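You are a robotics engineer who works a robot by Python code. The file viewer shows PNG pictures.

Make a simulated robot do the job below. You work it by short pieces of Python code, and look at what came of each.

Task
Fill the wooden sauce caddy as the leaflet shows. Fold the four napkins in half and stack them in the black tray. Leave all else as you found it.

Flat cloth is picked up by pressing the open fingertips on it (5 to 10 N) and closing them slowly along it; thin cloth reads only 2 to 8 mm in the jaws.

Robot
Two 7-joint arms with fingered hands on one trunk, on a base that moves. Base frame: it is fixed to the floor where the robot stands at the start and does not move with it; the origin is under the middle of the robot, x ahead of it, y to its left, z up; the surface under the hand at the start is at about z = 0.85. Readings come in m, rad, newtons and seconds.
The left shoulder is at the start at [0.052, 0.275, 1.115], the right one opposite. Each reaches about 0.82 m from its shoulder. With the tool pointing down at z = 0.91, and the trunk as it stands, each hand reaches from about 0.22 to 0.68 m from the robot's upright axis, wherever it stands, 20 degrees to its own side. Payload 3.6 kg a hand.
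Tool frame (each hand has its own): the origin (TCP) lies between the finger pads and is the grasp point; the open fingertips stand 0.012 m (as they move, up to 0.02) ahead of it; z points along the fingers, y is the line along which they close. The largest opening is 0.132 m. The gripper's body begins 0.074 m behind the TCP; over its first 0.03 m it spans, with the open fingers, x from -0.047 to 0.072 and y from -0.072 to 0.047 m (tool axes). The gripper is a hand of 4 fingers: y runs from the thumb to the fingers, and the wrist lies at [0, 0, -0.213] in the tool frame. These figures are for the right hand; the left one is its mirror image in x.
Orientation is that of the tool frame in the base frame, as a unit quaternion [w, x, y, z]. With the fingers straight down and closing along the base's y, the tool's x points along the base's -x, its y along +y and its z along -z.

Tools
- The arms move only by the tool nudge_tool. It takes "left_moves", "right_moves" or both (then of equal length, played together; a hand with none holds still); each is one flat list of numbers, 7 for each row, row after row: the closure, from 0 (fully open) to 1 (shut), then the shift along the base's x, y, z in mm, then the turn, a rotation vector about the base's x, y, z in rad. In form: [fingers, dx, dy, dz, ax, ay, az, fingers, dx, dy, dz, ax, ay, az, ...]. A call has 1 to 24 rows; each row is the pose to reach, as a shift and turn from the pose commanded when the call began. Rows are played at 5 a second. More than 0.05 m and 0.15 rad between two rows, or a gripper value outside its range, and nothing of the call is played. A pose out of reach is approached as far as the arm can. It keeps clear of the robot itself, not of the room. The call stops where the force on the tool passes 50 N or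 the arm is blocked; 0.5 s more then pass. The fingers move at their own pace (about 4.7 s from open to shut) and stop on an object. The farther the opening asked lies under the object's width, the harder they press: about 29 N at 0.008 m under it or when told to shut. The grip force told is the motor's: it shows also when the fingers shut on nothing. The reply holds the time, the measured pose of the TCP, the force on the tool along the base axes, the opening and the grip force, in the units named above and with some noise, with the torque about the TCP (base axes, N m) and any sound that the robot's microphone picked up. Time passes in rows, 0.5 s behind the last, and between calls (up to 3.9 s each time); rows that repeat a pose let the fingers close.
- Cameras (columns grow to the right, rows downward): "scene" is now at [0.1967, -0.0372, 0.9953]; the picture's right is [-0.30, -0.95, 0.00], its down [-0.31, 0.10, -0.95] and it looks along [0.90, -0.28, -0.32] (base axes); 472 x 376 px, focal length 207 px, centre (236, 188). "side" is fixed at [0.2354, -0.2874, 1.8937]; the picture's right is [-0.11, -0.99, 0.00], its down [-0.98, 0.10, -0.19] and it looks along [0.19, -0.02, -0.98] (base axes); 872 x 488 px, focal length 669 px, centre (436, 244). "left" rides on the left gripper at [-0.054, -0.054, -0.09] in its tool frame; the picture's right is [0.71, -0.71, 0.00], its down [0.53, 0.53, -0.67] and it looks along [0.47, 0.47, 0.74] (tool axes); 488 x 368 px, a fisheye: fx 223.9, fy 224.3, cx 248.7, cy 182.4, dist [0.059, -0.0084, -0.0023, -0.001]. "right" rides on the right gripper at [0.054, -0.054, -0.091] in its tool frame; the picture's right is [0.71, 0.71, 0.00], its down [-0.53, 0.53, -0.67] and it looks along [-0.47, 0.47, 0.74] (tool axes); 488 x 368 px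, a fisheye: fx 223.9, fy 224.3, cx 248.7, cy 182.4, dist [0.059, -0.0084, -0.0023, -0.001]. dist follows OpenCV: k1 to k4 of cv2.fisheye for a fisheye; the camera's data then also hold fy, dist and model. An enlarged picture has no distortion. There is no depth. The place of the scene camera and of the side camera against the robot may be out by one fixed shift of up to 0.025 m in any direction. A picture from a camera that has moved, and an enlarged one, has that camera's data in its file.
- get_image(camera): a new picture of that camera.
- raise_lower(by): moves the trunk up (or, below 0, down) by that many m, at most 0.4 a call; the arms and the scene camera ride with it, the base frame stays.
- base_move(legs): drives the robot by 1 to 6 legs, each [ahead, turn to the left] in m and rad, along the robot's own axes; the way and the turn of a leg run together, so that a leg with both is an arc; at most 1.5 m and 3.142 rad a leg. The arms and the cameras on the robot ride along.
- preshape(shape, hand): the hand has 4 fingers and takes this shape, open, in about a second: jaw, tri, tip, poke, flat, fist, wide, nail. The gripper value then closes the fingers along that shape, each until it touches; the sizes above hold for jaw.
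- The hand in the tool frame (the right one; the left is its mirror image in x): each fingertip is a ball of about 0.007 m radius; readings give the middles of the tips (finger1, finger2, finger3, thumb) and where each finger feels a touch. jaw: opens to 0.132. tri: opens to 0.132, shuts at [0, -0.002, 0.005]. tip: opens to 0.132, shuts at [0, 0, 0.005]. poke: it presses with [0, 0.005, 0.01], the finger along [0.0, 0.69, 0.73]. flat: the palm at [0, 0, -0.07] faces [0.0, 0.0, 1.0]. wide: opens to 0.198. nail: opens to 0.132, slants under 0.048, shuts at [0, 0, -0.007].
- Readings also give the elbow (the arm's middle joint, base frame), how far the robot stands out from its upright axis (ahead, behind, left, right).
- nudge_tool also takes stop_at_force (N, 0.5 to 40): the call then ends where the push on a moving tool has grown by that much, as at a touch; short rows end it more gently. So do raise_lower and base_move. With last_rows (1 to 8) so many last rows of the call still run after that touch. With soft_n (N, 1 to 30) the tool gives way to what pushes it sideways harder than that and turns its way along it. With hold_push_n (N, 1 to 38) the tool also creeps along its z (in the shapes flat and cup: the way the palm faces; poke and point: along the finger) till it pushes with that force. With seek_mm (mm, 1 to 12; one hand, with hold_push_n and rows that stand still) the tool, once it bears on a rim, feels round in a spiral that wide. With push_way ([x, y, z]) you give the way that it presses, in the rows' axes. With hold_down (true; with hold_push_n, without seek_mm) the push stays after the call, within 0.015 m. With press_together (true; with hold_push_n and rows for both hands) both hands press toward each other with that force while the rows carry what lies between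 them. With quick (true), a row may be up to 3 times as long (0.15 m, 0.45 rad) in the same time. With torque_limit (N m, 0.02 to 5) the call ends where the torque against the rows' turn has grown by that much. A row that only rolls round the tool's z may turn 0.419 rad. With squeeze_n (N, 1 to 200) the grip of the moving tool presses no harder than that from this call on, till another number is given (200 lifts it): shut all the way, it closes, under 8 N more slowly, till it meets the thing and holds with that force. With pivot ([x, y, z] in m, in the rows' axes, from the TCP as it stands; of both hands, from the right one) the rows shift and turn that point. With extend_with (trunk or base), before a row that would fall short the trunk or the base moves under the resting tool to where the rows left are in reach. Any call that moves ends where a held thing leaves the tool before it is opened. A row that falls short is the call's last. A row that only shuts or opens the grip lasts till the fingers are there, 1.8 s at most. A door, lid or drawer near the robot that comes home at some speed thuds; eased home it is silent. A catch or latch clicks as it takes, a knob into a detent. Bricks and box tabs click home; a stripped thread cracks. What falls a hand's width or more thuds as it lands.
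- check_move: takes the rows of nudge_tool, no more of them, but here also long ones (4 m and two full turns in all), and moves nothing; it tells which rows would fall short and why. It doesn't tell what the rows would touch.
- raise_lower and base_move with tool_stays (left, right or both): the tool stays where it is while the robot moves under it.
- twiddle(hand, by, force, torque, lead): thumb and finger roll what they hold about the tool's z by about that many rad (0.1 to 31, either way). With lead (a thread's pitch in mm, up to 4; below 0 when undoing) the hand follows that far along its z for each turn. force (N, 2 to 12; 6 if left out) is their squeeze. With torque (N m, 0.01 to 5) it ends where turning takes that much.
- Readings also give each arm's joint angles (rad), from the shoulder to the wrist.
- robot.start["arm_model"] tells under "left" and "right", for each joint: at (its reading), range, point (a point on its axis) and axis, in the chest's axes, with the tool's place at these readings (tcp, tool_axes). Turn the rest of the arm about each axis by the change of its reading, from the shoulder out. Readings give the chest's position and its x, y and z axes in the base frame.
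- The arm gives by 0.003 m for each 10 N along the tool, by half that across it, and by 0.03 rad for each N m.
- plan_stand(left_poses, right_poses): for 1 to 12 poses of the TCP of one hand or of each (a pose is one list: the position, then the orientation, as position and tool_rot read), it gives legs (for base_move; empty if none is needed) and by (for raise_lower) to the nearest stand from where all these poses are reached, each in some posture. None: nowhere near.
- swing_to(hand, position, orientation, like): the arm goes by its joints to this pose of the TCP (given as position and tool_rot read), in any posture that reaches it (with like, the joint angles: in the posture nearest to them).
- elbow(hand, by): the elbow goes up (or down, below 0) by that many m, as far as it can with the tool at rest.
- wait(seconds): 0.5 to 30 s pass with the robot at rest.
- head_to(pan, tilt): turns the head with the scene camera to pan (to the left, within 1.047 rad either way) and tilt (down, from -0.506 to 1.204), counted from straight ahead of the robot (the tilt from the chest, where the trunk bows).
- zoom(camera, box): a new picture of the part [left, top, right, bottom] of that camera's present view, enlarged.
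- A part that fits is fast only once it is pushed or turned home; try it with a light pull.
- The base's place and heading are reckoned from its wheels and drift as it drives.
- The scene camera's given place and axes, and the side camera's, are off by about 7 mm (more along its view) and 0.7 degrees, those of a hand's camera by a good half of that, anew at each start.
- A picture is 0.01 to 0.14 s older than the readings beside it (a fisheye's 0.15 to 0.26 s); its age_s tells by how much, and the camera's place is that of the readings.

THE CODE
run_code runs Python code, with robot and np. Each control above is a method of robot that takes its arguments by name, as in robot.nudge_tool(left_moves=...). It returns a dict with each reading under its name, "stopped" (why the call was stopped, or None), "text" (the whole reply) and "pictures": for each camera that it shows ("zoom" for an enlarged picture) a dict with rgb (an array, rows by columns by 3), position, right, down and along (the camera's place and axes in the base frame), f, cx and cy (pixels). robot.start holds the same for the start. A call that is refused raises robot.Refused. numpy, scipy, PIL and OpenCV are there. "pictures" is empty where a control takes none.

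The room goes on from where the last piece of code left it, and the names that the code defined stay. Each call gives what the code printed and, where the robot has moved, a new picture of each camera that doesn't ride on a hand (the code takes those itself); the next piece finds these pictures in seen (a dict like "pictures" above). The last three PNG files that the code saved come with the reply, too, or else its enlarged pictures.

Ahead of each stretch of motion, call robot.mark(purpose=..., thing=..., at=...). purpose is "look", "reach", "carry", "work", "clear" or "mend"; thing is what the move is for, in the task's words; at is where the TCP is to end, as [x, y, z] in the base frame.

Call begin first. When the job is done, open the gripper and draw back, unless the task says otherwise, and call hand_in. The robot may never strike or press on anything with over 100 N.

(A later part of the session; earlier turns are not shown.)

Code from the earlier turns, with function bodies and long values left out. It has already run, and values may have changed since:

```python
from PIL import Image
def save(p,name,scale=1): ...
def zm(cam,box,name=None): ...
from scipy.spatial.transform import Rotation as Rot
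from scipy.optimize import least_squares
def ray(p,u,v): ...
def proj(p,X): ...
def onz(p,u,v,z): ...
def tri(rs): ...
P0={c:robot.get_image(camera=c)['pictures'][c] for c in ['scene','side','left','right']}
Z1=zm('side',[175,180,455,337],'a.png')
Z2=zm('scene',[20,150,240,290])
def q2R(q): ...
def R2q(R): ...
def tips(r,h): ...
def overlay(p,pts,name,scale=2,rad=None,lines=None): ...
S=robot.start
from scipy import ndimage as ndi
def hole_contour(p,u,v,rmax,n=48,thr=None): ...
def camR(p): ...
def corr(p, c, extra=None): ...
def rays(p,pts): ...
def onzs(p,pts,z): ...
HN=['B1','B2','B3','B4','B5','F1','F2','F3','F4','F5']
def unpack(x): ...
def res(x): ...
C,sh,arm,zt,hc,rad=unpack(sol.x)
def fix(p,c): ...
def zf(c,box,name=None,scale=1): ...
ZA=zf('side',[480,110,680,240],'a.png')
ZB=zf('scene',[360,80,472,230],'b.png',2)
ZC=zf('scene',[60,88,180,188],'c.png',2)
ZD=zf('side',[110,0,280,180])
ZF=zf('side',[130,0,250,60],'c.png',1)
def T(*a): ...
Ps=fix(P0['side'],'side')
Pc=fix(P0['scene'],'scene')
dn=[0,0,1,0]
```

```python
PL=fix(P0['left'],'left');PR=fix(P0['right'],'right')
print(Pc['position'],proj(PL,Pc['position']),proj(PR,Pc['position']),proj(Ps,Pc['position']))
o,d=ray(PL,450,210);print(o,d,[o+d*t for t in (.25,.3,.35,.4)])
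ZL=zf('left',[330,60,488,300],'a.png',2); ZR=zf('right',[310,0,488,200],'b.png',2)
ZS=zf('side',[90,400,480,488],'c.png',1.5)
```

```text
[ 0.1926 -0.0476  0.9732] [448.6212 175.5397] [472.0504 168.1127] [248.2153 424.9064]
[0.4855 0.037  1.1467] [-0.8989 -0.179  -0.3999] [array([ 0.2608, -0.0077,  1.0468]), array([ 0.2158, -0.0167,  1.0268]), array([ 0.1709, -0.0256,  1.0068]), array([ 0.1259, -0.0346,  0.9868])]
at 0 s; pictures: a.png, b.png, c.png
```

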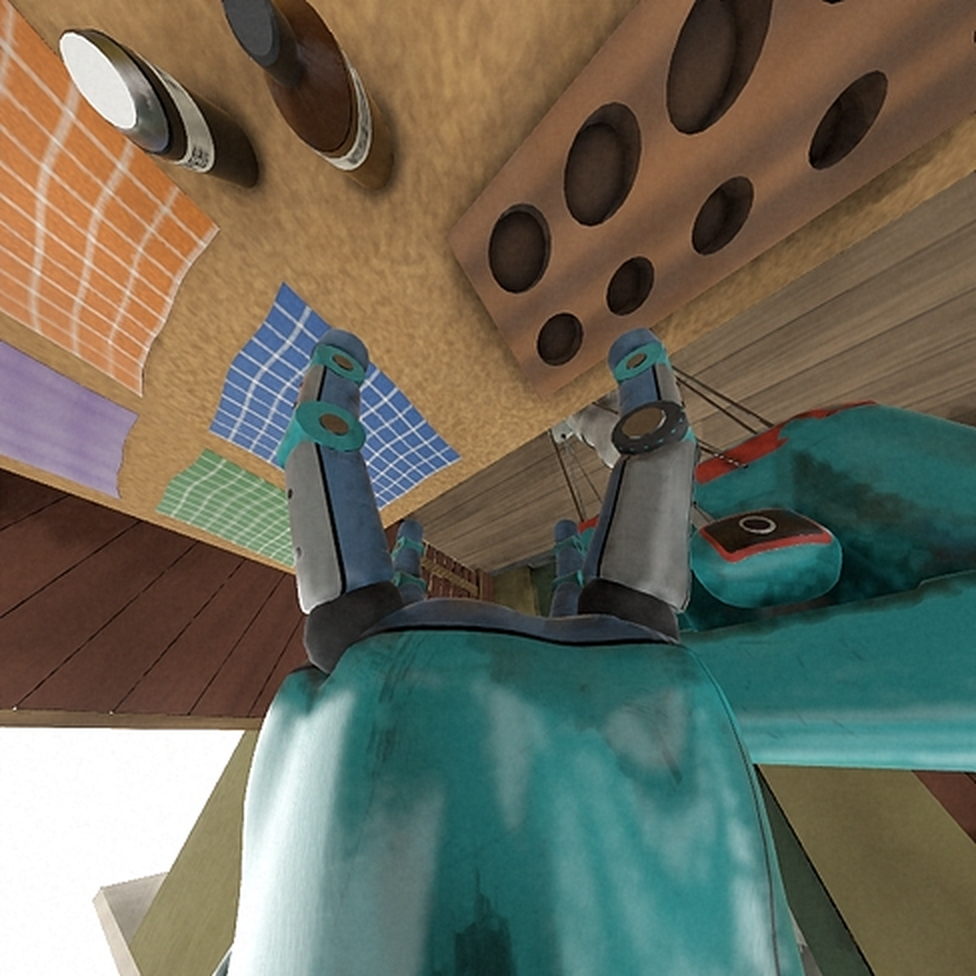

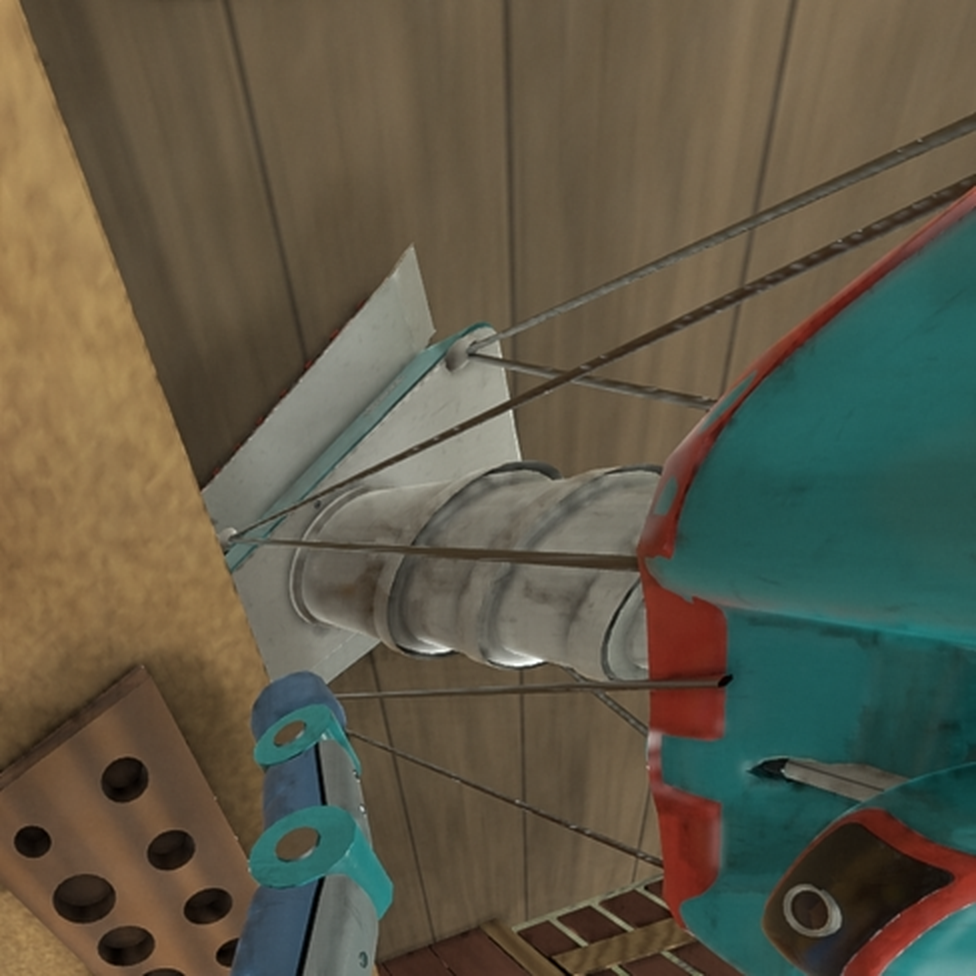

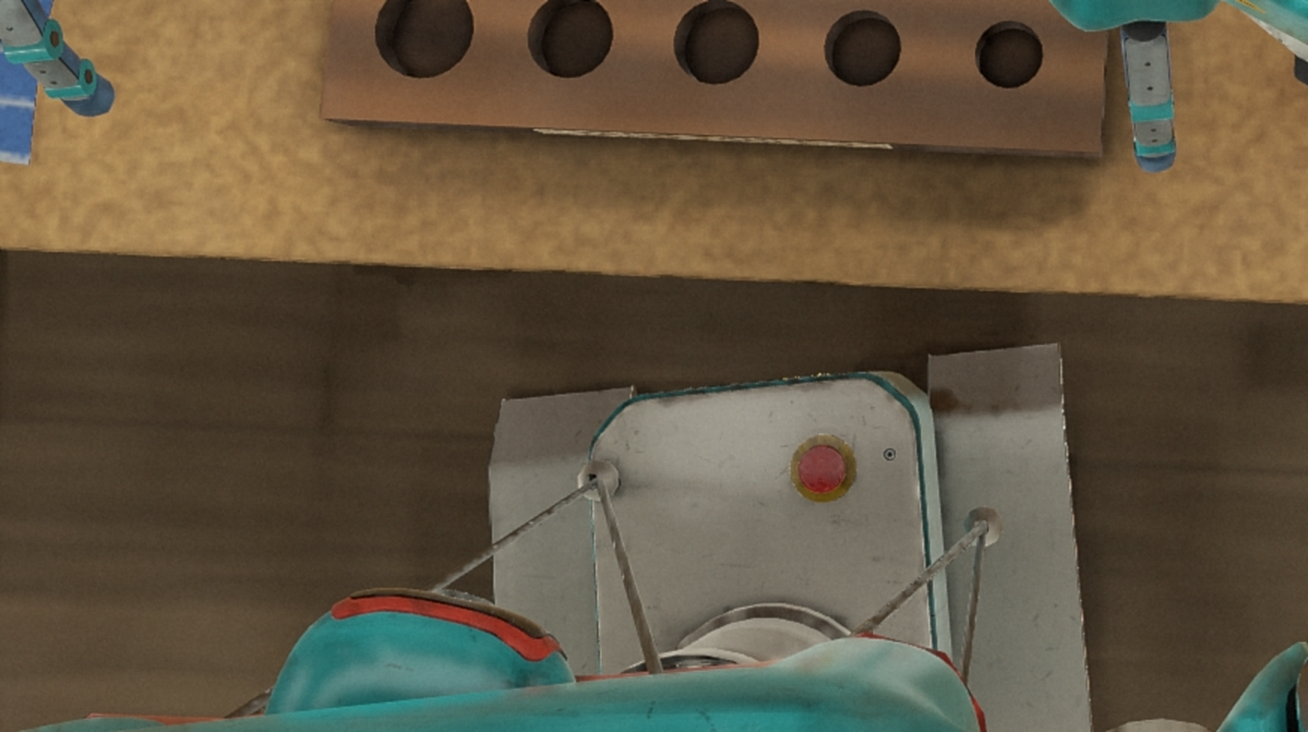

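```python
print('lens',T((ZL,2,757,524),(ZR,2,812,910)))
print('cable top',T((ZL,2,743,464),(ZR,2,727,681)))
print('red corner',T((ZL,2,778,432),(ZR,2,724,610)))
print('red low',T((ZL,2,800,413),(ZR,2,640,560)),T((ZS,1.5,860,633),(ZR,2,640,560)))
print('anchor R',T((ZS,1.5,982,527),(ZR,2,225,540)))
print('anchor L',T((ZS,1.5,597,480),(ZL,2,566,432)))
# blue pot bearing
print(onz(ZC,850/2,527/2,.85), onz(ZF,350,275,.85))
print(robot.check_move(left_moves=[0,287,-74,-80,0,0,0])['text'])
print(robot.check_move(left_moves=[0,377,-100,-80,0,0,0])['text'])
print(robot.check_move(left_moves=[0,377,-100,-80,0,-0.8,0])['text'])
```

```text
lens (array([ 0.1638, -0.0278,  1.0016]), array([1.5, 1.5]))
cable top (array([ 0.1132, -0.0773,  0.9019]), array([0.2, 0.2]))
red corner (array([ 0.119 , -0.1216,  0.8945]), array([8.2, 8.2]))
red low (array([ 0.1226, -0.1531,  0.8761]), array([0.4, 0.4])) (array([ 0.1292, -0.1594,  0.8844]), array([0.3, 0.3]))
anchor R (array([ 0.1242, -0.1592,  0.2148]), array([1.8, 1.8]))
anchor L (array([0.1878, 0.0465, 0.6725]), array([45.5, 45.5]))
[ 0.8978 -0.0388  0.85  ] [0.8209 0.0751 0.85  ]
left hand would fall short: row 1 (row 1: the arm is stretched; short by 0.134 m and 0.0 rad; no clear posture reaches the last pose from here; it does with the base 0.2 m ahead and 0.0 to the left; with extend_with the robot looks for a place from which the rows are in reach)
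left fingertips at the last pose, as now bent (base frame): [[0.794, 0.013, 0.976], [0.721, 0.086, 0.977], [0.648, 0.013, 0.977], [0.721, -0.06, 0.976]]
left hand would fall short: row 1 (row 1: the arm is stretched; short by 0.23 m and 0.0 rad; no clear posture reaches the last pose from here; it does with the base 0.3 m ahead and 0.0 to the left; with extend_with the robot looks for a place from which the rows are in reach)
left fingertips at the last pose, as now bent (base frame): [[0.884, -0.013, 0.976], [0.811, 0.06, 0.977], [0.738, -0.013, 0.977], [0.811, -0.086, 0.976]]
left hand would fall short: row 1 (row 1: the arm is stretched; short by 0.112 m and 0.209 rad; no clear posture reaches the last pose from here; it does with the base 0.2 m ahead and 0.0 to the left; with extend_with the robot looks for a place from which the rows are in reach)
left fingertips at the last pose, as now bent (base frame): [[0.865, -0.013, 1.03], [0.814, 0.06, 0.978], [0.763, -0.013, 0.926], [0.815, -0.086, 0.978]]
at 0 s; pictures: scene, side
```

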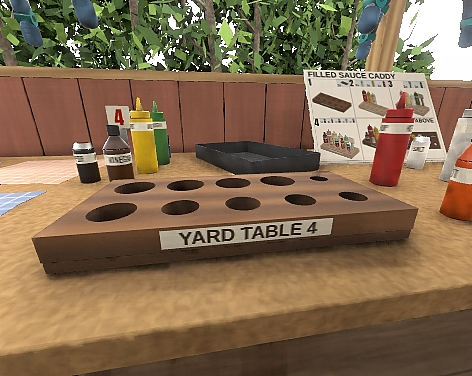

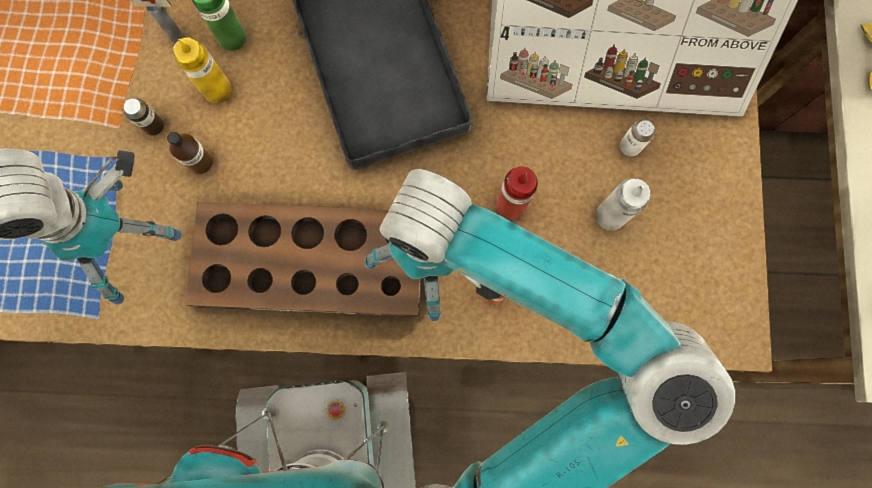

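```python
robot.mark(purpose='look',thing='floor under the table and the sauce caddy',at=list(S['right_position']))
r=robot.head_to(pan=0.25,tilt=0.72);print(r['text'])
```

```text
time: 1.4
left_position: [0.4345, 0.0873, 1.0601]
left_tool_rot: [-0.005, 0.0, 1.0, 0.003]
left_force: [0.0, -0.1, -0.1]
left_wrist_torque: [0.01, 0.0, 0.0]
left_gripper_width: 0.1318
left_grasp_force: 0.1
left_shape: jaw
left_fingertips: [[-0.0725, 0.0002, 0.0055], [0.0001, 0.0734, 0.005], [0.0726, -0.0007, 0.0049], [0.0004, -0.0731, 0.0047]]
left_joint angles: [1.894, 0.757, -1.258, 1.618, -1.192, 1.698, -0.272]
left_elbow: [0.3321, 0.3532, 1.2301]
right_position: [0.3756, -0.3059, 1.0606]
right_tool_rot: [-0.004, -0.003, 1.0, -0.004]
right_force: [0.1, 0.0, 0.0]
right_wrist_torque: [0.0, 0.02, 0.0]
right_gripper_width: 0.1318
right_grasp_force: 0.0
right_shape: jaw
right_fingertips: [[0.0723, -0.0003, 0.0049], [-0.0004, 0.0715, 0.0053], [-0.0722, 0.0006, 0.0056], [-0.0003, -0.0729, 0.0053]]
right_joint angles: [1.778, 1.473, -1.248, 2.042, -1.114, 1.714, 2.56]
right_elbow: [0.2, -0.5279, 1.2238]
trunk travel left (down, up): [-0.367, 0.309]
robot x, y, heading: [0.0011, 0.0018, 0.003]
stands out: [0.52, 0.26, 0.41, 0.6]
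chest position: [0.0124, 0.0, 1.0899]
chest axes: [[0.9985, 0.0, -0.0542], [0.0, 1.0, 0.0], [0.0542, 0.0, 0.9985]]
head pan, tilt: [0.248, 0.721]
at 1 s; pictures: scene, side
```

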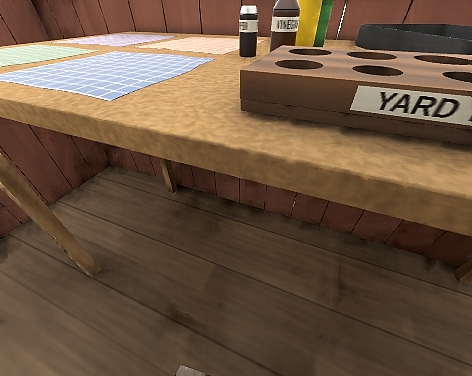

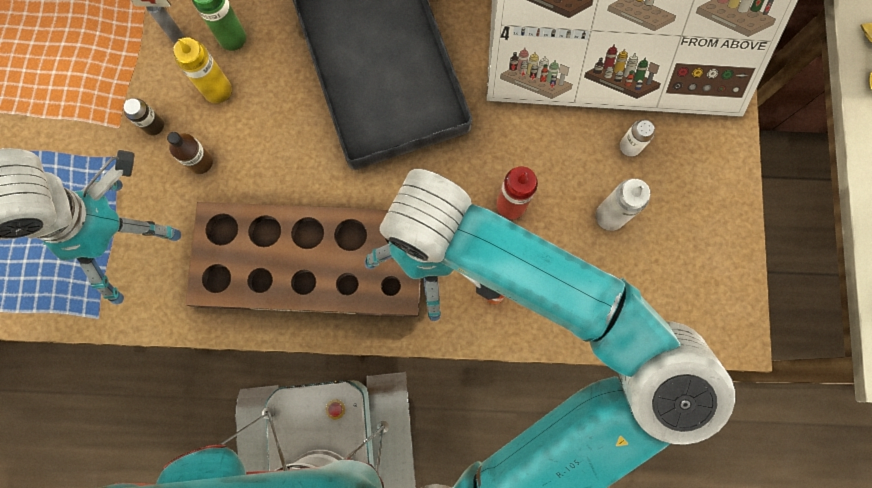

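```python
Pc1=fix(seen['scene'],'scene')
ZN=zf('scene',[0,20,250,115]); 
im=Image.fromarray(ZN['rgb'].astype('uint8')); im.resize((1416,1128),Image.LANCZOS).crop((0,250,1416,880)).save('a.png')
ZN2=zf('left',[0,0,240,270],'b.png',2)
th0=-0.1419
def uv(X): 
    X=np.array(X); return np.array([X[...,0]*np.cos(th0)+X[...,1]*np.sin(th0),-X[...,0]*np.sin(th0)+X[...,1]*np.cos(th0)]).T
def xy(u,v): return np.array([u*np.cos(th0)-v*np.sin(th0),u*np.sin(th0)+v*np.cos(th0)])
print('legs',uv(onz(Pc1,95,274,0)),uv(onz(Pc1,171,191,0)),uv(onz(Pc1,470,300,0)),'fence',uv(onz(Pc1,110,166,0)),uv(onz(Pc1,0,237,0)))
print('edge',uv(onz(Ps,0,340,.85)),uv(onz(Ps,772,371.5,.85)))
print({n:uv(hc[n]) for n in HN})
AM=S['arm_model']
def fk(h,q):
    m=AM[h]; R=Rot.identity(); t=np.zeros(3); pts=[];axs=[]
    for i in range(7):
        a=np.array(m['axis'][i]);a/=np.linalg.norm(a);p=np.array(m['point'][i])
        pw=R.apply(p)+t; pts.append(pw); axs.append(R.apply(a))
        Ri=Rot.from_rotvec(a*(q[i]-m['at'][i]))
        t=R.apply(p-Ri.apply(p))+t; R=R*Ri
    return R.apply(m['tcp'])+t, R*Rot.from_matrix(np.array(m['tool_axes']).T), np.array(pts), np.array(axs)
def chest(r): return np.array(r['chest position']), Rot.from_matrix(np.array(r['chest axes']).T)
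cp,cR=chest(r)
for h in ['left','right']:
    p,R,pts,_=fk(h,r[h+'_joint angles']);print(cR.apply(p)+cp,R2q(cR*R),cR.apply(pts)+cp)
```

```text
legs [0.344  0.8225] [0.9539 0.8425] [ 0.8645 -0.7245] fence [1.0144 1.4554] [0.2964 1.4714]
edge [0.2953 0.4011] [ 0.299  -0.7643]
{'B1': array([0.4731, 0.071 ]), 'B2': array([0.4731, 0.0061]), 'B3': array([ 0.4731, -0.0587]), 'B4': array([ 0.4731, -0.1236]), 'B5': array([ 0.4731, -0.1885]), 'F1': array([0.3984, 0.071 ]), 'F2': array([0.3984, 0.0061]), 'F3': array([ 0.3984, -0.0587]), 'F4': array([ 0.3984, -0.1236]), 'F5': array([ 0.3984, -0.1885])}
[0.4338 0.0868 1.0622] [-0.0031  0.0003  1.      0.0024] [[0.0314 0.2146 1.0904]
 [0.0518 0.2748 1.1146]
 [0.1333 0.3064 1.148 ]
 [0.3326 0.3526 1.2299]
 [0.383  0.273  1.2516]
 [0.4352 0.0857 1.2752]
 [0.4348 0.086  1.2202]]
[ 0.375  -0.3063  1.0623] [-0.0029 -0.0028  1.     -0.0035] [[ 0.0314 -0.2145  1.0904]
 [ 0.0523 -0.2754  1.1125]
 [ 0.0894 -0.3556  1.1432]
 [ 0.1997 -0.5284  1.2239]
 [ 0.2706 -0.4675  1.2491]
 [ 0.3763 -0.3048  1.2752]
 [ 0.376  -0.3051  1.2202]]
at 1 s; pictures: a.png, b.png
```

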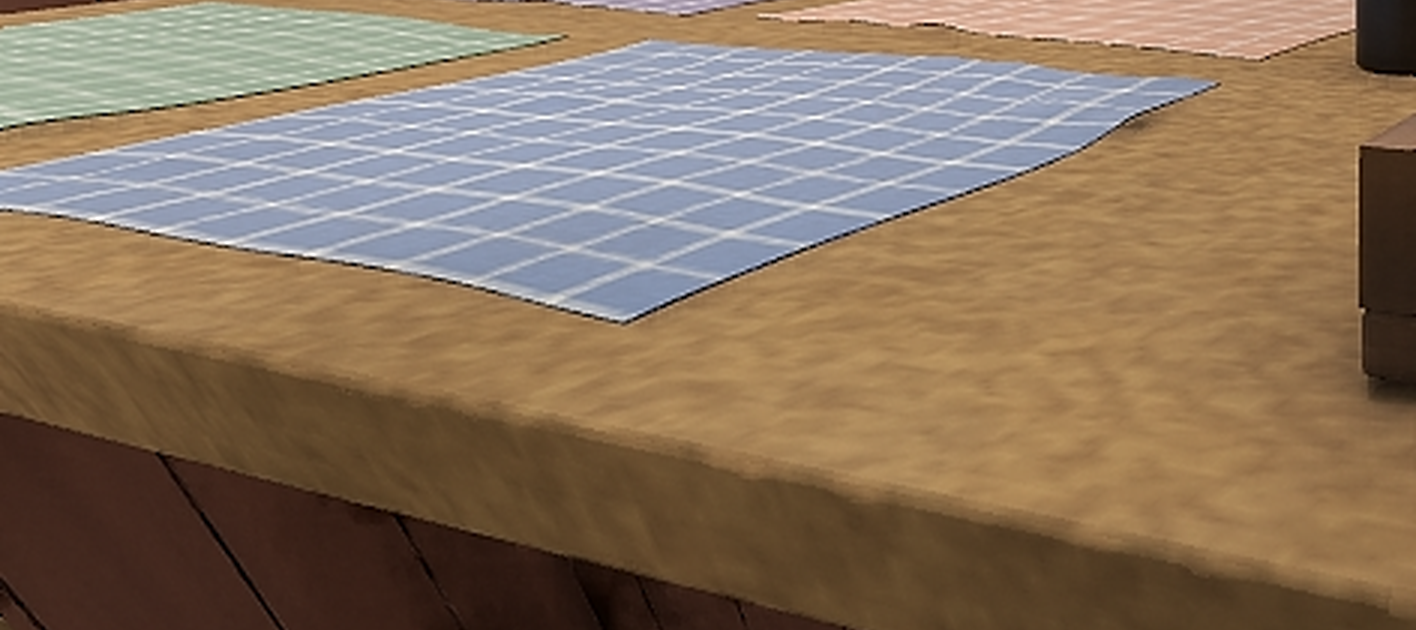

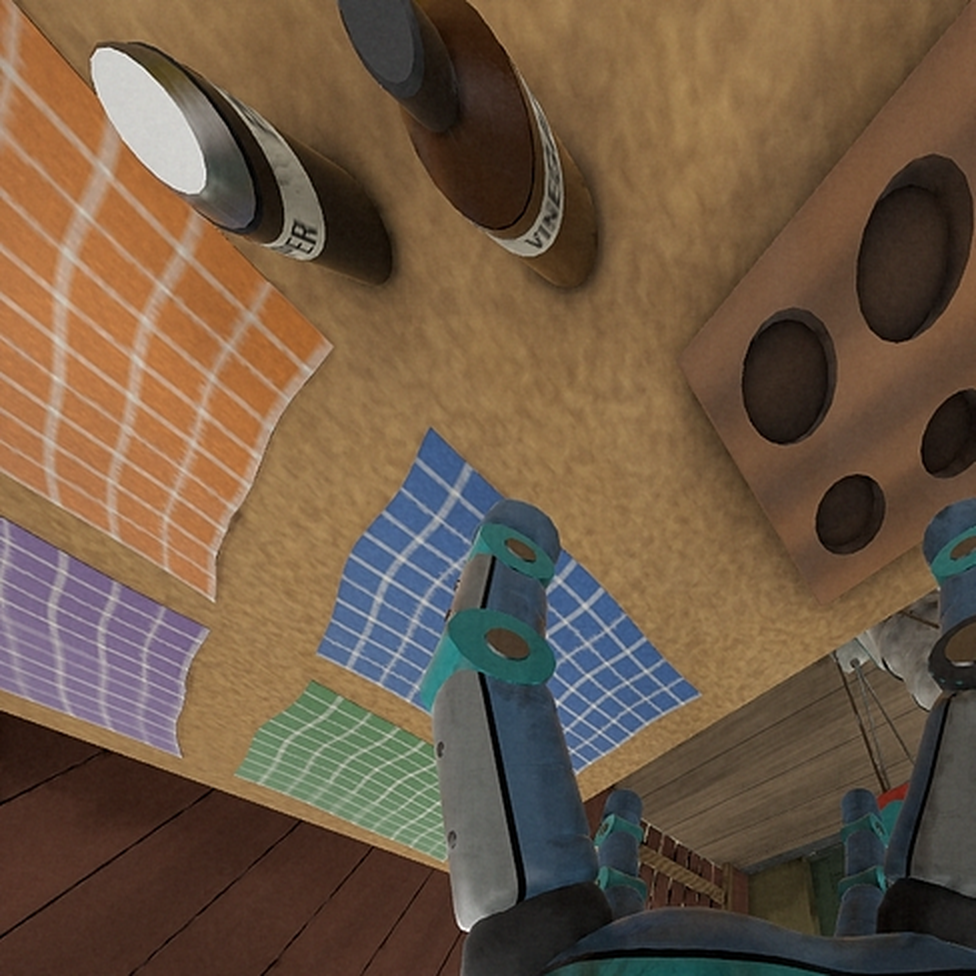

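```python
PLw=fix(P0['left'],'left'); 
def Lz(u,v): return uv(onz(ZN2,u/2,v/2,0.851)+arm['left'])
print('blue',Lz(431,428),Lz(702,695),Lz(317,653),'green',Lz(312,680),Lz(235,775),'purple',Lz(209,629),Lz(181,757),'orange',Lz(332,346),Lz(215,602))
def ik(h,p,R,q0,it=80):
    q=np.array(q0,float); lim=np.array(AM[h]['range']); lo=lim[:,0]+0.05;hi=lim[:,1]-0.05
    for k in range(it):
        pp,RR,pts,axs=fk(h,q); e=np.r_[p-pp,0.3*(R*RR.inv()).as_rotvec()]
        if np.linalg.norm(e)<3e-4: break
        J=np.vstack([np.cross(axs,pp-pts).T,0.3*axs.T])
        dq=J.T@np.linalg.solve(J@J.T+0.0008*np.eye(6),e)
        dq*=min(1,0.3/np.abs(dq).max()); q=np.clip(q+dq,lo,hi)
    return q,np.linalg.norm(e[:3]),np.linalg.norm(e[3:])/0.3
DOWN=Rot.from_quat([0,1,0,0])
def ori(yaw,tilt=0,az=0):
    # tool down, turned by yaw; fingers then lean by tilt toward azimuth az
    return Rot.from_rotvec(np.array([np.sin(az),-np.cos(az),0])*tilt)*Rot.from_rotvec([0,0,yaw])*DOWN
items={'red':(.4823,-.4409),'white':(.450,-.5944),'salt':(.560,-.6428),'yel':(.7212,.0134),'green':(.811,-.0151),'pep':(.6705,.1182),'vin':(.6004,.0445),'sign':(.821,.075),'blue':(.905,-.03),'hot':(.345,-.40)}
gz={'red':.965,'white':.965,'salt':.905,'yel':.965,'green':.965,'pep':.905,'vin':.92,'sign':.935,'blue':.905,'hot':.91}
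def stand(x,y,hd,dz):
    Rz=Rot.from_rotvec([0,0,hd]); return Rz.apply(cp)+[x,y,dz],Rz*cR
def test(h,st,p,R,q0=None):
    c,Rc=st; return ik(h,Rc.inv().apply(np.array(p)-c),Rc.inv()*R,q0 if q0 is not None else S[h+'_joint angles'])
for hd,L in [(-0.49,0.105),(-0.6,0.10),(-0.35,0.12)]:
    x=L*np.sin(hd)/hd; y=L*(1-np.cos(hd))/hd
    st=stand(x,y,hd,0.08); Rz=Rot.from_rotvec([0,0,hd])
    print('stand',hd,uv([x,y]),'cable',uv(Rz.apply([.125,.16,0])+[x,y,0]),uv(Rz.apply([.06,.25,0])+[x,y,0]))
    for n in items:
        h='right' if n in('red','white','salt','hot') else 'left'
        shp=st[1].apply(AM[h]['point'][1])+st[0]; az=np.arctan2(items[n][1]-shp[1],items[n][0]-shp[0])
        for t in np.arange(0,1.3,0.1):
            q,e,er=test(h,st,list(items[n])+[gz[n]],ori(az+(0.78 if h=='left' else 0.78),t,az))
            if e<0.001 and q[3]>0.35: break
        print('  ',n,round(t,1),q.round(2))
```

```text
blue [0.5912 0.2586] [0.3334 0.2564] [0.5861 0.5128] green [0.58   0.5539] [0.5958 0.8085] purple [0.6506 0.5595] [0.6413 0.8151] orange [0.6398 0.2661] [0.652  0.5216]
stand -0.49 [ 0.1034 -0.0107] cable [0.2755 0.0971] [0.2451 0.2038]
   red 0.0 [ 1.53  0.82 -1.38  1.45 -1.49  1.47  1.55]
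   white 0.0 [ 1.47  0.99 -1.38  1.21 -1.45  1.47  1.42]
   salt 0.3 [ 1.41  0.65 -1.36  0.64 -1.62  1.13  1.17]
   yel 0.0 [ 1.5   1.12 -1.45  1.5  -1.42  1.4  -0.01]
   green 0.0 [ 1.52  0.81 -1.44  0.82 -1.4   1.48 -0.36]
   pep 0.0 [ 1.33  1.42 -1.51  1.86 -1.52  1.21  0.21]
   vin 0.0 [ 1.42  1.29 -1.51  2.06 -1.58  1.26  0.32]
   sign 0.0 [ 1.42  1.02 -1.45  0.97 -1.4   1.4  -0.29]
   blue 0.4 [ 1.39  0.7  -1.38  0.61 -1.62  1.01 -0.41]
   hot 0.0 [ 1.4   1.08 -1.45  2.1  -1.65  1.33  1.93]
stand -0.6 [ 0.0973 -0.0155] cable [0.2801 0.0727] [0.2617 0.1822]
   red 0.0 [ 1.58  0.6  -1.38  1.23 -1.49  1.48  1.43]
   white 0.0 [ 1.53  0.74 -1.38  0.95 -1.47  1.5   1.29]
   salt 0.5 [ 1.42  0.54 -1.37  0.68 -1.75  0.93  1.24]
   yel 0.0 [ 1.45  1.32 -1.46  1.62 -1.41  1.37  0.05]
   green 0.0 [ 1.47  1.05 -1.44  1.04 -1.39  1.44 -0.25]
   pep 0.0 [ 1.28  1.61 -1.54  1.95 -1.51  1.14  0.26]
   vin 0.0 [ 1.37  1.48 -1.52  2.16 -1.58  1.22  0.39]
   sign 0.0 [ 1.36  1.24 -1.47  1.14 -1.37  1.35 -0.2 ]
   blue 0.3 [ 1.35  0.86 -1.4   0.68 -1.55  1.1  -0.4 ]
   hot 0.0 [ 1.45  0.9  -1.45  1.95 -1.63  1.35  1.84]
stand -0.35 [ 0.1193 -0.004 ] cable [0.2747 0.1268] [0.2297 0.2283]
   red 0.0 [ 1.47  1.11 -1.38  1.73 -1.48  1.43  1.7 ]
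   white 0.0 [ 1.39  1.32 -1.39  1.49 -1.42  1.4   1.57]
   salt 0.0 [ 1.4   0.7  -1.39  0.36 -1.43  1.43  0.98]
   yel 0.0 [ 1.55  0.88 -1.46  1.35 -1.43  1.42 -0.09]
   green 0.0 [ 1.59  0.47 -1.44  0.45 -1.41  1.51 -0.56]
   pep 0.0 [ 1.39  1.2  -1.51  1.76 -1.53  1.26  0.16]
   vin 0.0 [ 1.48  1.07 -1.51  1.95 -1.57  1.29  0.26]
   sign 0.0 [ 1.49  0.75 -1.45  0.76 -1.41  1.43 -0.4 ]
   blue 0.5 [ 1.43  0.48 -1.36  0.49 -1.69  0.92 -0.46]
   hot 0.0 [ 1.32  1.33 -1.46  2.3  -1.69  1.28  2.07]
at 1 s; pictures: none, as the robot has not moved
```

```python
robot.mark(purpose='reach',thing='sauce bottles for the caddy',at=[0.282,-0.471,1.14])
r=robot.raise_lower(by=0.08);print(r['text'])
if not r['stopped']:
    r=robot.base_move(legs=[[0.098,-0.49]]);print(r['text'])
```

```text
time: 3.0
left_position: [0.4345, 0.0867, 1.1393]
left_tool_rot: [-0.005, 0.001, 1.0, 0.003]
left_force: [-0.1, -0.3, 0.3]
left_wrist_torque: [0.04, -0.02, -0.01]
left_gripper_width: 0.1318
left_grasp_force: 0.0
left_shape: jaw
left_fingertips: [[-0.0725, 0.0002, 0.0055], [0.0001, 0.0734, 0.005], [0.0726, -0.0007, 0.0049], [0.0004, -0.0731, 0.0047]]
left_joint angles: [1.754, 0.696, -1.101, 1.588, -1.295, 1.81, -0.255]
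left_elbow: [0.3372, 0.3477, 1.28]
right_position: [0.3763, -0.3061, 1.1395]
right_tool_rot: [-0.003, -0.003, 1.0, -0.003]
right_force: [0.0, 0.1, 0.0]
right_wrist_torque: [-0.03, 0.0, 0.01]
right_gripper_width: 0.1318
right_grasp_force: 0.0
right_shape: jaw
right_fingertips: [[0.0723, -0.0003, 0.0049], [-0.0004, 0.0715, 0.0053], [-0.0722, 0.0006, 0.0056], [-0.0003, -0.0729, 0.0053]]
right_joint angles: [1.489, 1.382, -0.92, 2.011, -1.183, 1.848, 2.611]
right_elbow: [0.215, -0.529, 1.2669]
trunk travel left (down, up): [-0.447, 0.229]
robot x, y, heading: [0.0011, 0.0018, 0.003]
stands out: [0.52, 0.26, 0.41, 0.59]
chest position: [0.0059, 0.0001, 1.1704]
chest axes: [[0.9997, 0.0, -0.0227], [0.0, 1.0, 0.0001], [0.0227, -0.0001, 0.9997]]
head pan, tilt: [0.248, 0.721]
time: 5.2
left_position: [0.527, -0.127, 1.1398]
left_tool_rot: [-0.003, 0.238, 0.971, 0.003]
left_force: [-0.1, 0.0, 0.1]
left_wrist_torque: [0.01, -0.03, 0.0]
left_gripper_width: 0.1318
left_grasp_force: 0.0
left_shape: jaw
left_fingertips: [[-0.0725, 0.0002, 0.0055], [0.0001, 0.0734, 0.005], [0.0726, -0.0007, 0.0049], [0.0004, -0.0731, 0.0047]]
left_joint angles: [1.756, 0.696, -1.103, 1.585, -1.295, 1.812, -0.257]
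left_elbow: [0.56, 0.149, 1.2811]
right_position: [0.2931, -0.4494, 1.1407]
right_tool_rot: [-0.004, 0.235, 0.972, -0.003]
right_force: [0.1, -0.1, 0.0]
right_wrist_torque: [0.0, 0.01, 0.01]
right_gripper_width: 0.1318
right_grasp_force: 0.0
right_shape: jaw
right_fingertips: [[0.0723, -0.0003, 0.0049], [-0.0004, 0.0715, 0.0053], [-0.0722, 0.0006, 0.0056], [-0.0003, -0.0729, 0.0053]]
right_joint angles: [1.491, 1.384, -0.92, 2.011, -1.182, 1.85, 2.609]
right_elbow: [0.0469, -0.5719, 1.2679]
trunk travel left (down, up): [-0.448, 0.228]
robot x, y, heading: [0.0991, -0.0059, -0.479]
stands out: [0.52, 0.26, 0.41, 0.59]
chest position: [0.1061, -0.0067, 1.1705]
chest axes: [[0.8875, -0.4603, -0.0226], [0.4604, 0.8877, -0.0002], [0.0201, -0.0103, 0.9997]]
head pan, tilt: [0.248, 0.721]
at 5 s; pictures: scene, side
```

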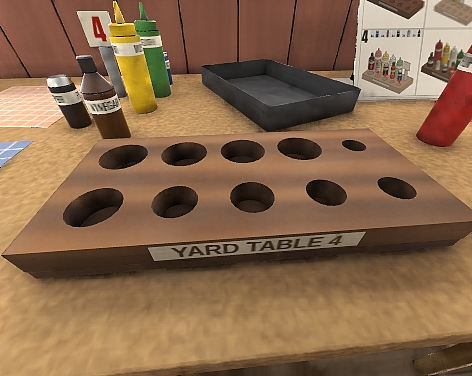

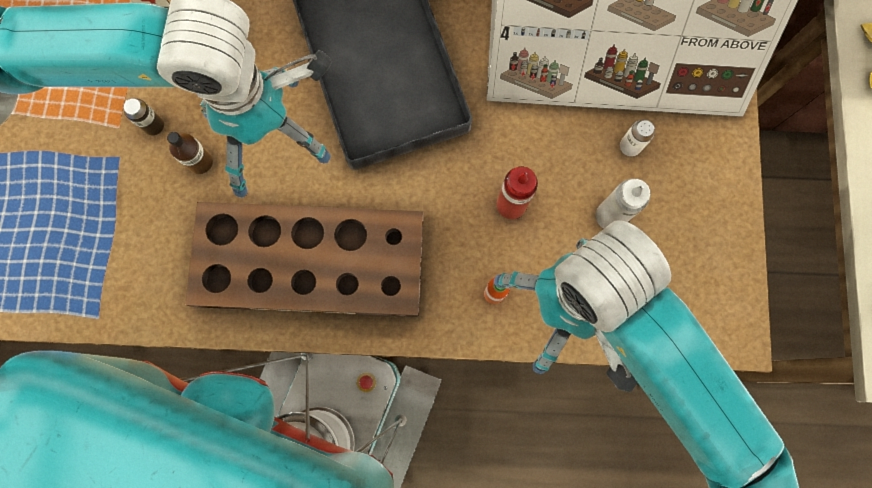

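```python
R1=r
P1={c:robot.get_image(camera=c)['pictures'][c] for c in ['scene','side','left','right']}
def circ(c,rr,z,n=40): 
    t=np.linspace(0,2*np.pi,n); return np.c_[c[0]+rr*np.cos(t),c[1]+rr*np.sin(t),np.full(n,z)]
hl=[circ(hc[n],rad[n],zt) for n in HN]
overlay(fix(P1['left'],'left'),[],'a.png',2,lines=hl)
overlay(fix(P1['right'],'right'),[],'b.png',2,lines=hl)
overlay(fix(P1['scene'],'scene'),[],'c.png',2,lines=hl)
```

```text
at 5 s; pictures: a.png, b.png, c.png
```

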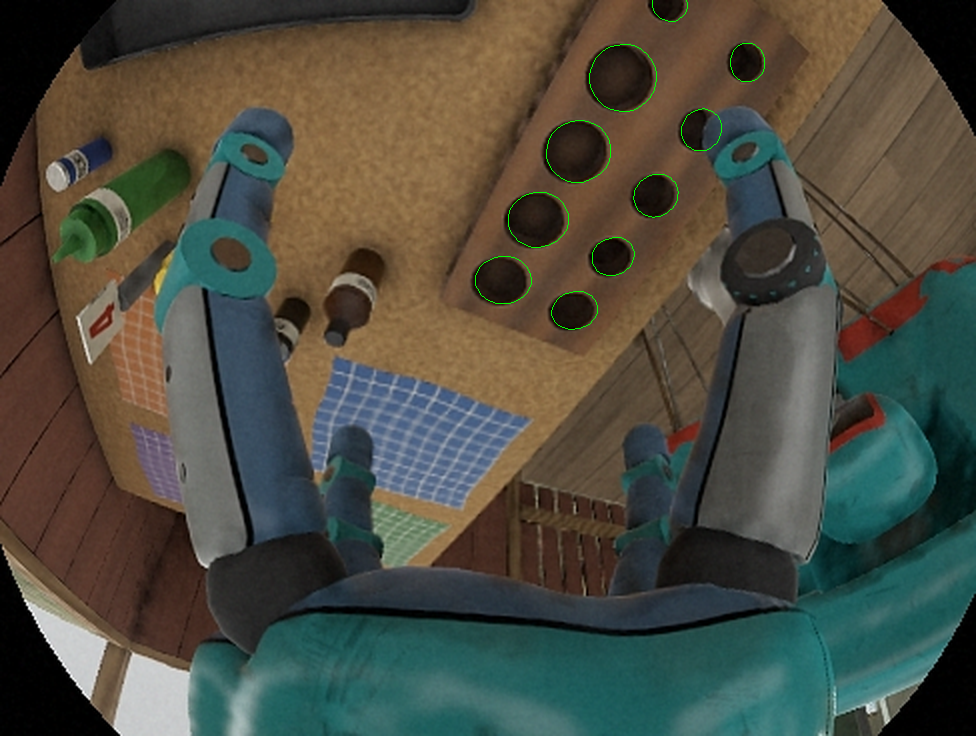

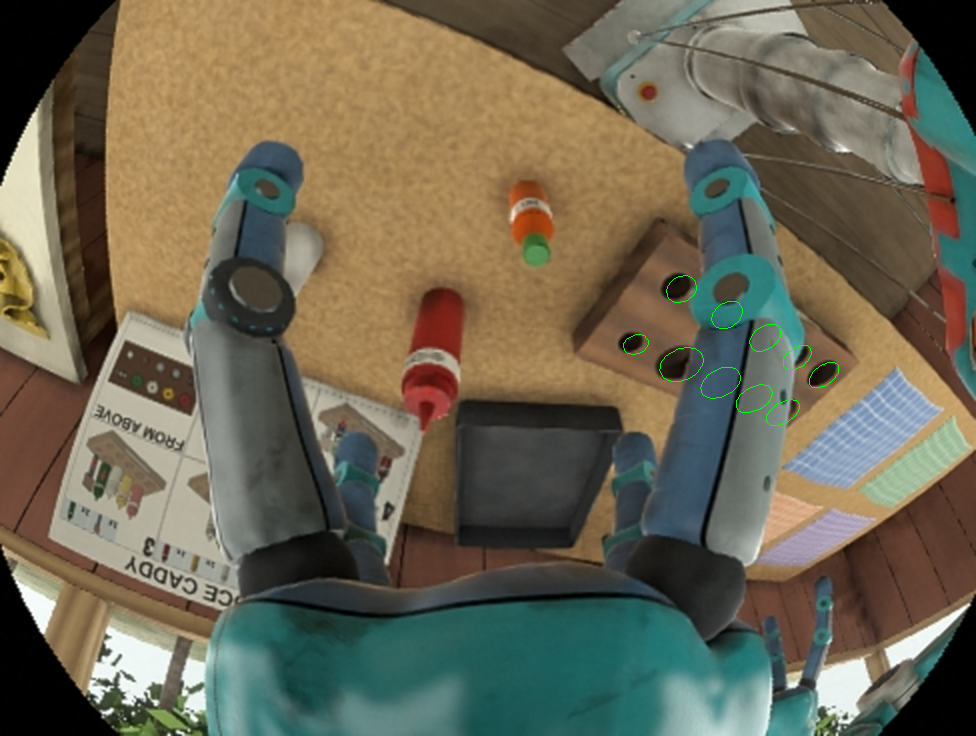

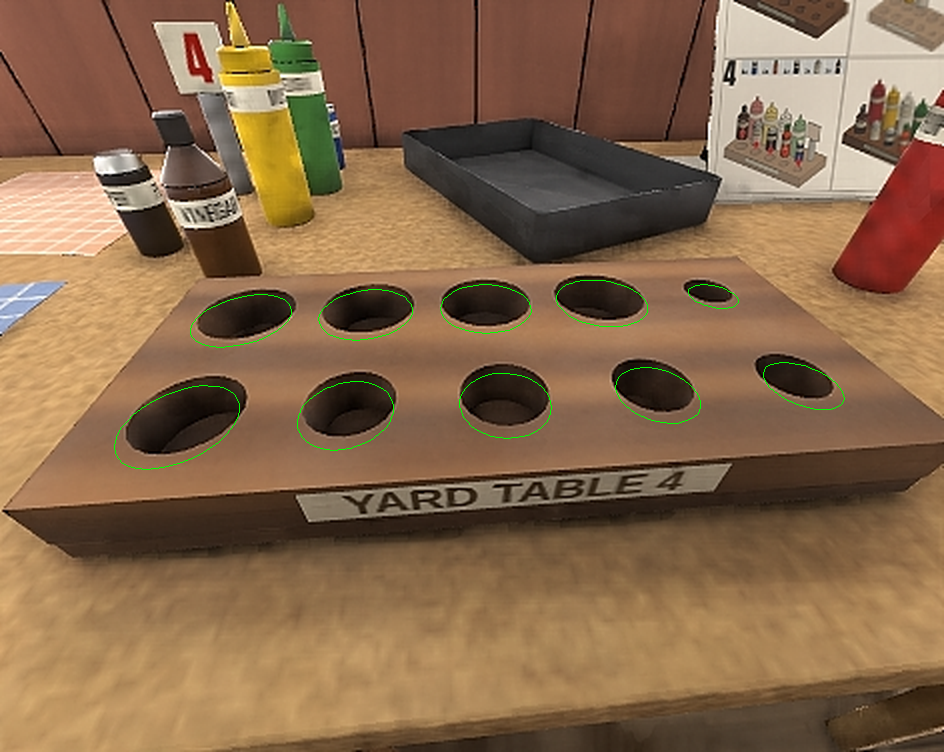

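```python
def corrw(p,d):
    q=dict(p); q['position']=np.array(p['position'])+d[:3]; R=Rot.from_rotvec(d[3:6])
    for k in('right','down','along'): q[k]=R.apply(np.array(p[k]))
    return q
def edgepts(p,c,rr,z,w,n=36,sign=1,ch=0,minmag=2.0):
    g=ndi.gaussian_filter(np.asarray(p['rgb']).astype(float)[...,ch],0.7)
    t=np.linspace(0,2*np.pi,n,endpoint=False)
    f=lambda r_,tt: proj(p,np.c_[c[0]+r_*np.cos(tt),c[1]+r_*np.sin(tt),np.full(n,z)])
    a=f(rr,t); tg=f(rr,t+0.01)-a; nn=np.c_[tg[:,1],-tg[:,0]]; nn/=np.linalg.norm(nn,axis=1)[:,None]
    nn*=np.sign(((f(rr*1.05,t)-a)*nn).sum(1))[:,None]
    out=[]; s=np.arange(-w,w+.01,0.25)
    for ai,ni in zip(a,nn):
        P=ai+s[:,None]*ni
        if P.min()<2 or P[:,0].max()>g.shape[1]-2 or P[:,1].max()>g.shape[0]-2: continue
        v=ndi.map_coordinates(g,[P[:,1]-.5,P[:,0]-.5],order=1); dv=sign*np.gradient(v)*4
        j=np.argmax(dv)
        if dv[j]>minmag and 0<j<len(s)-1: out.append(P[j])
    return np.array(out).reshape(-1,2)
def refine(pics,holes,sp=0.005,sr=0.004,ws=(14,6,3),d0=None,verbose=True):
    d=np.zeros(6) if d0 is None else np.array(d0)
    for w in ws:
        E=[(p,n,edgepts(corrw(p,d),hc[n],rad[n],zt,w)) for p in pics for n in holes]
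        E=[e for e in E if len(e[2])>5]
        def f(d):
            r=[(np.linalg.norm(onzs(corrw(p,d),pts,zt)[:,:2]-hc[n],axis=1)-rad[n])/0.0006 for p,n,pts in E]
            return np.concatenate(r+[d[:3]/sp,d[3:]/sr])
        s=least_squares(f,d,loss='cauchy',f_scale=2.0,x_scale=0.001); d=s.x
    if verbose: print('fit',d[:3]*1000,d[3:],'n',len(s.fun)-6,'med',np.median(np.abs(s.fun))*0.6)
    return d,E
def boxof(cam,pts,m=6):
    p=fix(robot.get_image(camera=cam)['pictures'][cam],cam); u=np.atleast_2d(proj(p,np.array(pts))); Hh,Ww=p['rgb'].shape[:2]
    return [float(max(0,u[:,0].min()-m)),float(max(0,u[:,1].min()-m)),float(min(Ww,u[:,0].max()+m)),float(min(Hh,u[:,1].max()+m))]
ZL1=zf('left',[225,10,400,170]); dL,_=refine([ZL1],HN)
ZR1=zf('right',[300,125,430,215]); dR,_=refine([ZR1],['F5','B5','F1','B4'])
Zc1=[zf('scene',[50,130,250,240]),zf('scene',[230,130,430,240])]; dC,_=refine(Zc1,HN,sp=0.01,sr=0.01,ws=(22,10,4,3))
overlay(corrw(ZL1,dL),[],'a.png',1.5,lines=hl);overlay(corrw(ZR1,dR),[],'b.png',1.5,lines=hl)
ZB1=corrw(zf('left',[15,60,105,190]),dL); save(ZB1,'c.png',2)
```

```text
fit [-3.7393 -0.328  -1.5652] [-0.0025 -0.0022 -0.0001] n 347 med 0.11481097151572021
fit [ 0.0849  6.1878 -0.2439] [-0.     -0.0012  0.    ] n 133 med 0.02338254948843453
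fit [-6.4422  1.6796  0.3145] [-0.001   0.0007 -0.0003] n 381 med 0.10198477970140356
at 5 s; pictures: a.png, b.png, c.png
```

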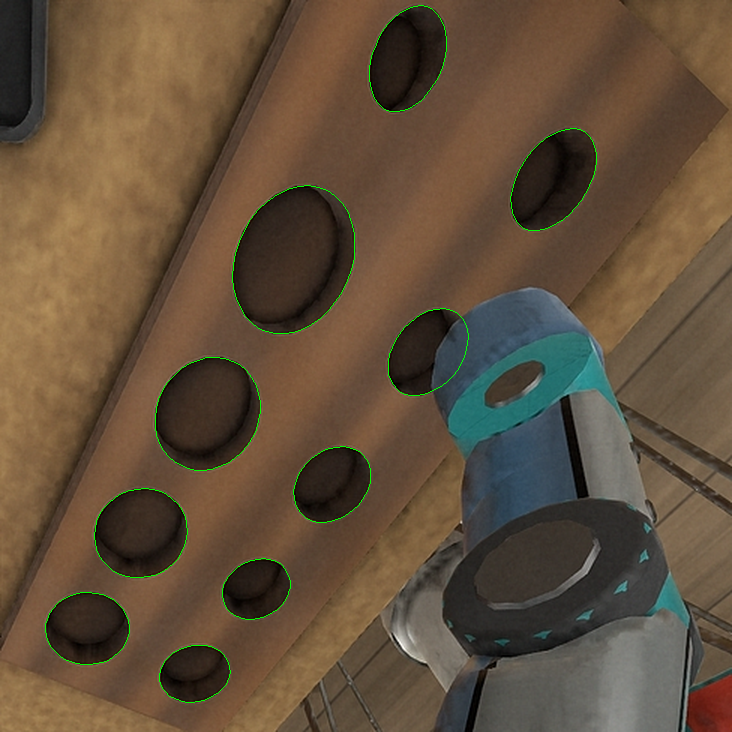

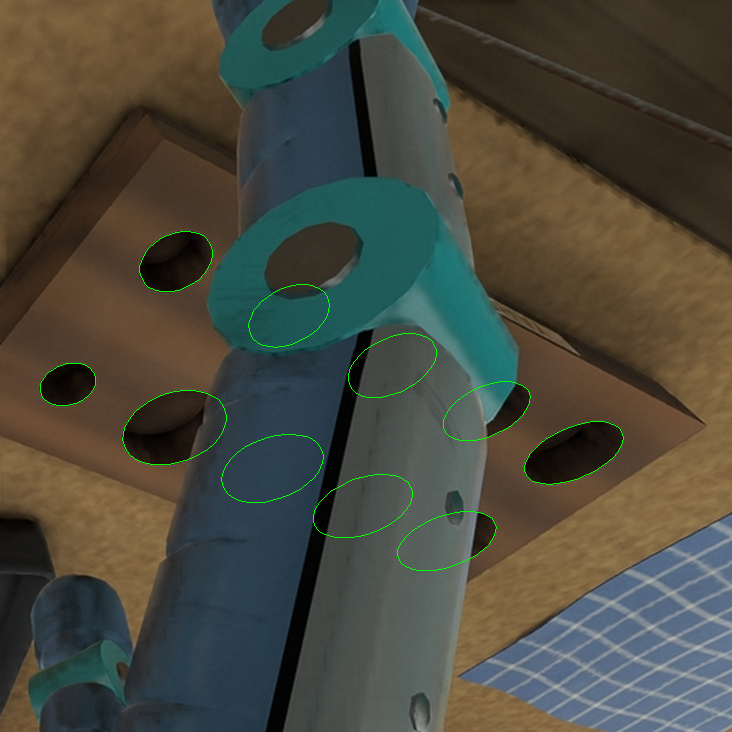

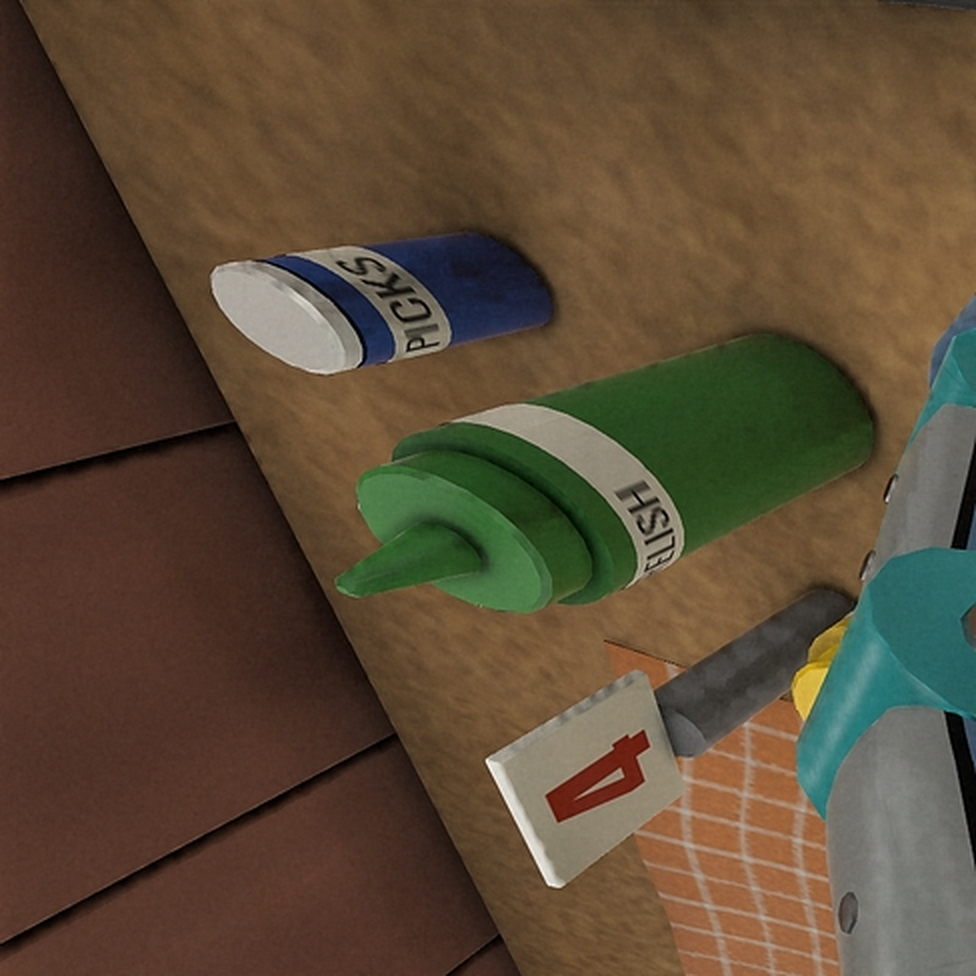

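```python
def circfit(X):
    X=X[:,:2];A=np.c_[2*X,np.ones(len(X))];b=(X**2).sum(1);k=np.linalg.lstsq(A,b,rcond=None)[0]
    return k[:2],np.sqrt(k[2]+k[0]**2+k[1]**2)
print('blue base',circfit(onzs(ZB1,np.array([(475,232),(510,247),(540,277),(554,308),(545,324)])/2,.8505)))
print('blue top',T((ZB1,2,277,316),(ZC,2,812,355)))
print('green tip',T((ZB1,2,342,586),(ZC,2,728,97)))
print('card TL',T((ZB1,2,553,886),(ZC,2,360,134)),'card TR',T((ZB1,2,487,762),(ZC,2,541,135)))
print('card BL',T((ZB1,2,684,795),(ZF,1,35,46)),'card BR',T((ZB1,2,640,671),(ZF,1,297,46)))
ZH=corrw(zf('right',[235,80,300,145]),dR); save(ZH,'a.png',1.5)
ZH2=zf('side',[470,260,530,315],'b.png')
def hz(p,s,u,v,c):
    o,d=ray(p,u/s,v/s); t=(np.array(c)-o[:2])@d[:2]/(d[:2]@d[:2]); X=o+t*d; return round(X[2],4), round(float(np.linalg.norm(X[:2]-c)),4)
print('bottle: captop,capbot,bodytop',hz(ZC,2,549,175,items['yel']),hz(ZC,2,553,222,items['yel']),hz(ZC,2,541,231,items['yel']))
print('vin',hz(ZC,2,367,287,items['vin']),hz(ZC,2,379,352,items['vin']),hz(ZC,2,342,458,items['vin']))
print('pep',hz(ZC,2,118,430,items['pep']),hz(ZC,2,113,463,items['pep']))
```

```text
blue base (array([ 0.9001, -0.0281]), np.float64(0.013726540976215484))
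blue top (array([ 0.8975, -0.0306,  0.9229]), array([0.2, 0.2]))
green tip (array([ 0.8118, -0.015 ,  1.0156]), array([0.7, 0.7]))
card TL (array([0.8247, 0.1032, 1.0028]), array([0.5, 0.5])) card TR (array([0.8188, 0.0478, 1.0035]), array([0.3, 0.3]))
card BL (array([0.8212, 0.1024, 0.9506]), array([0.2, 0.2])) card BR (array([0.8178, 0.0487, 0.9484]), array([0.8, 0.8]))
bottle: captop,capbot,bodytop (np.float64(0.9877), 0.0186) (np.float64(0.9749), 0.0195) (np.float64(0.9724), 0.023)
vin (np.float64(0.9609), 0.0095) (np.float64(0.947), 0.0096) (np.float64(0.9244), 0.0207)
pep (np.float64(0.925), 0.0151) (np.float64(0.9169), 0.0177)
at 5 s; pictures: a.png, b.png
```

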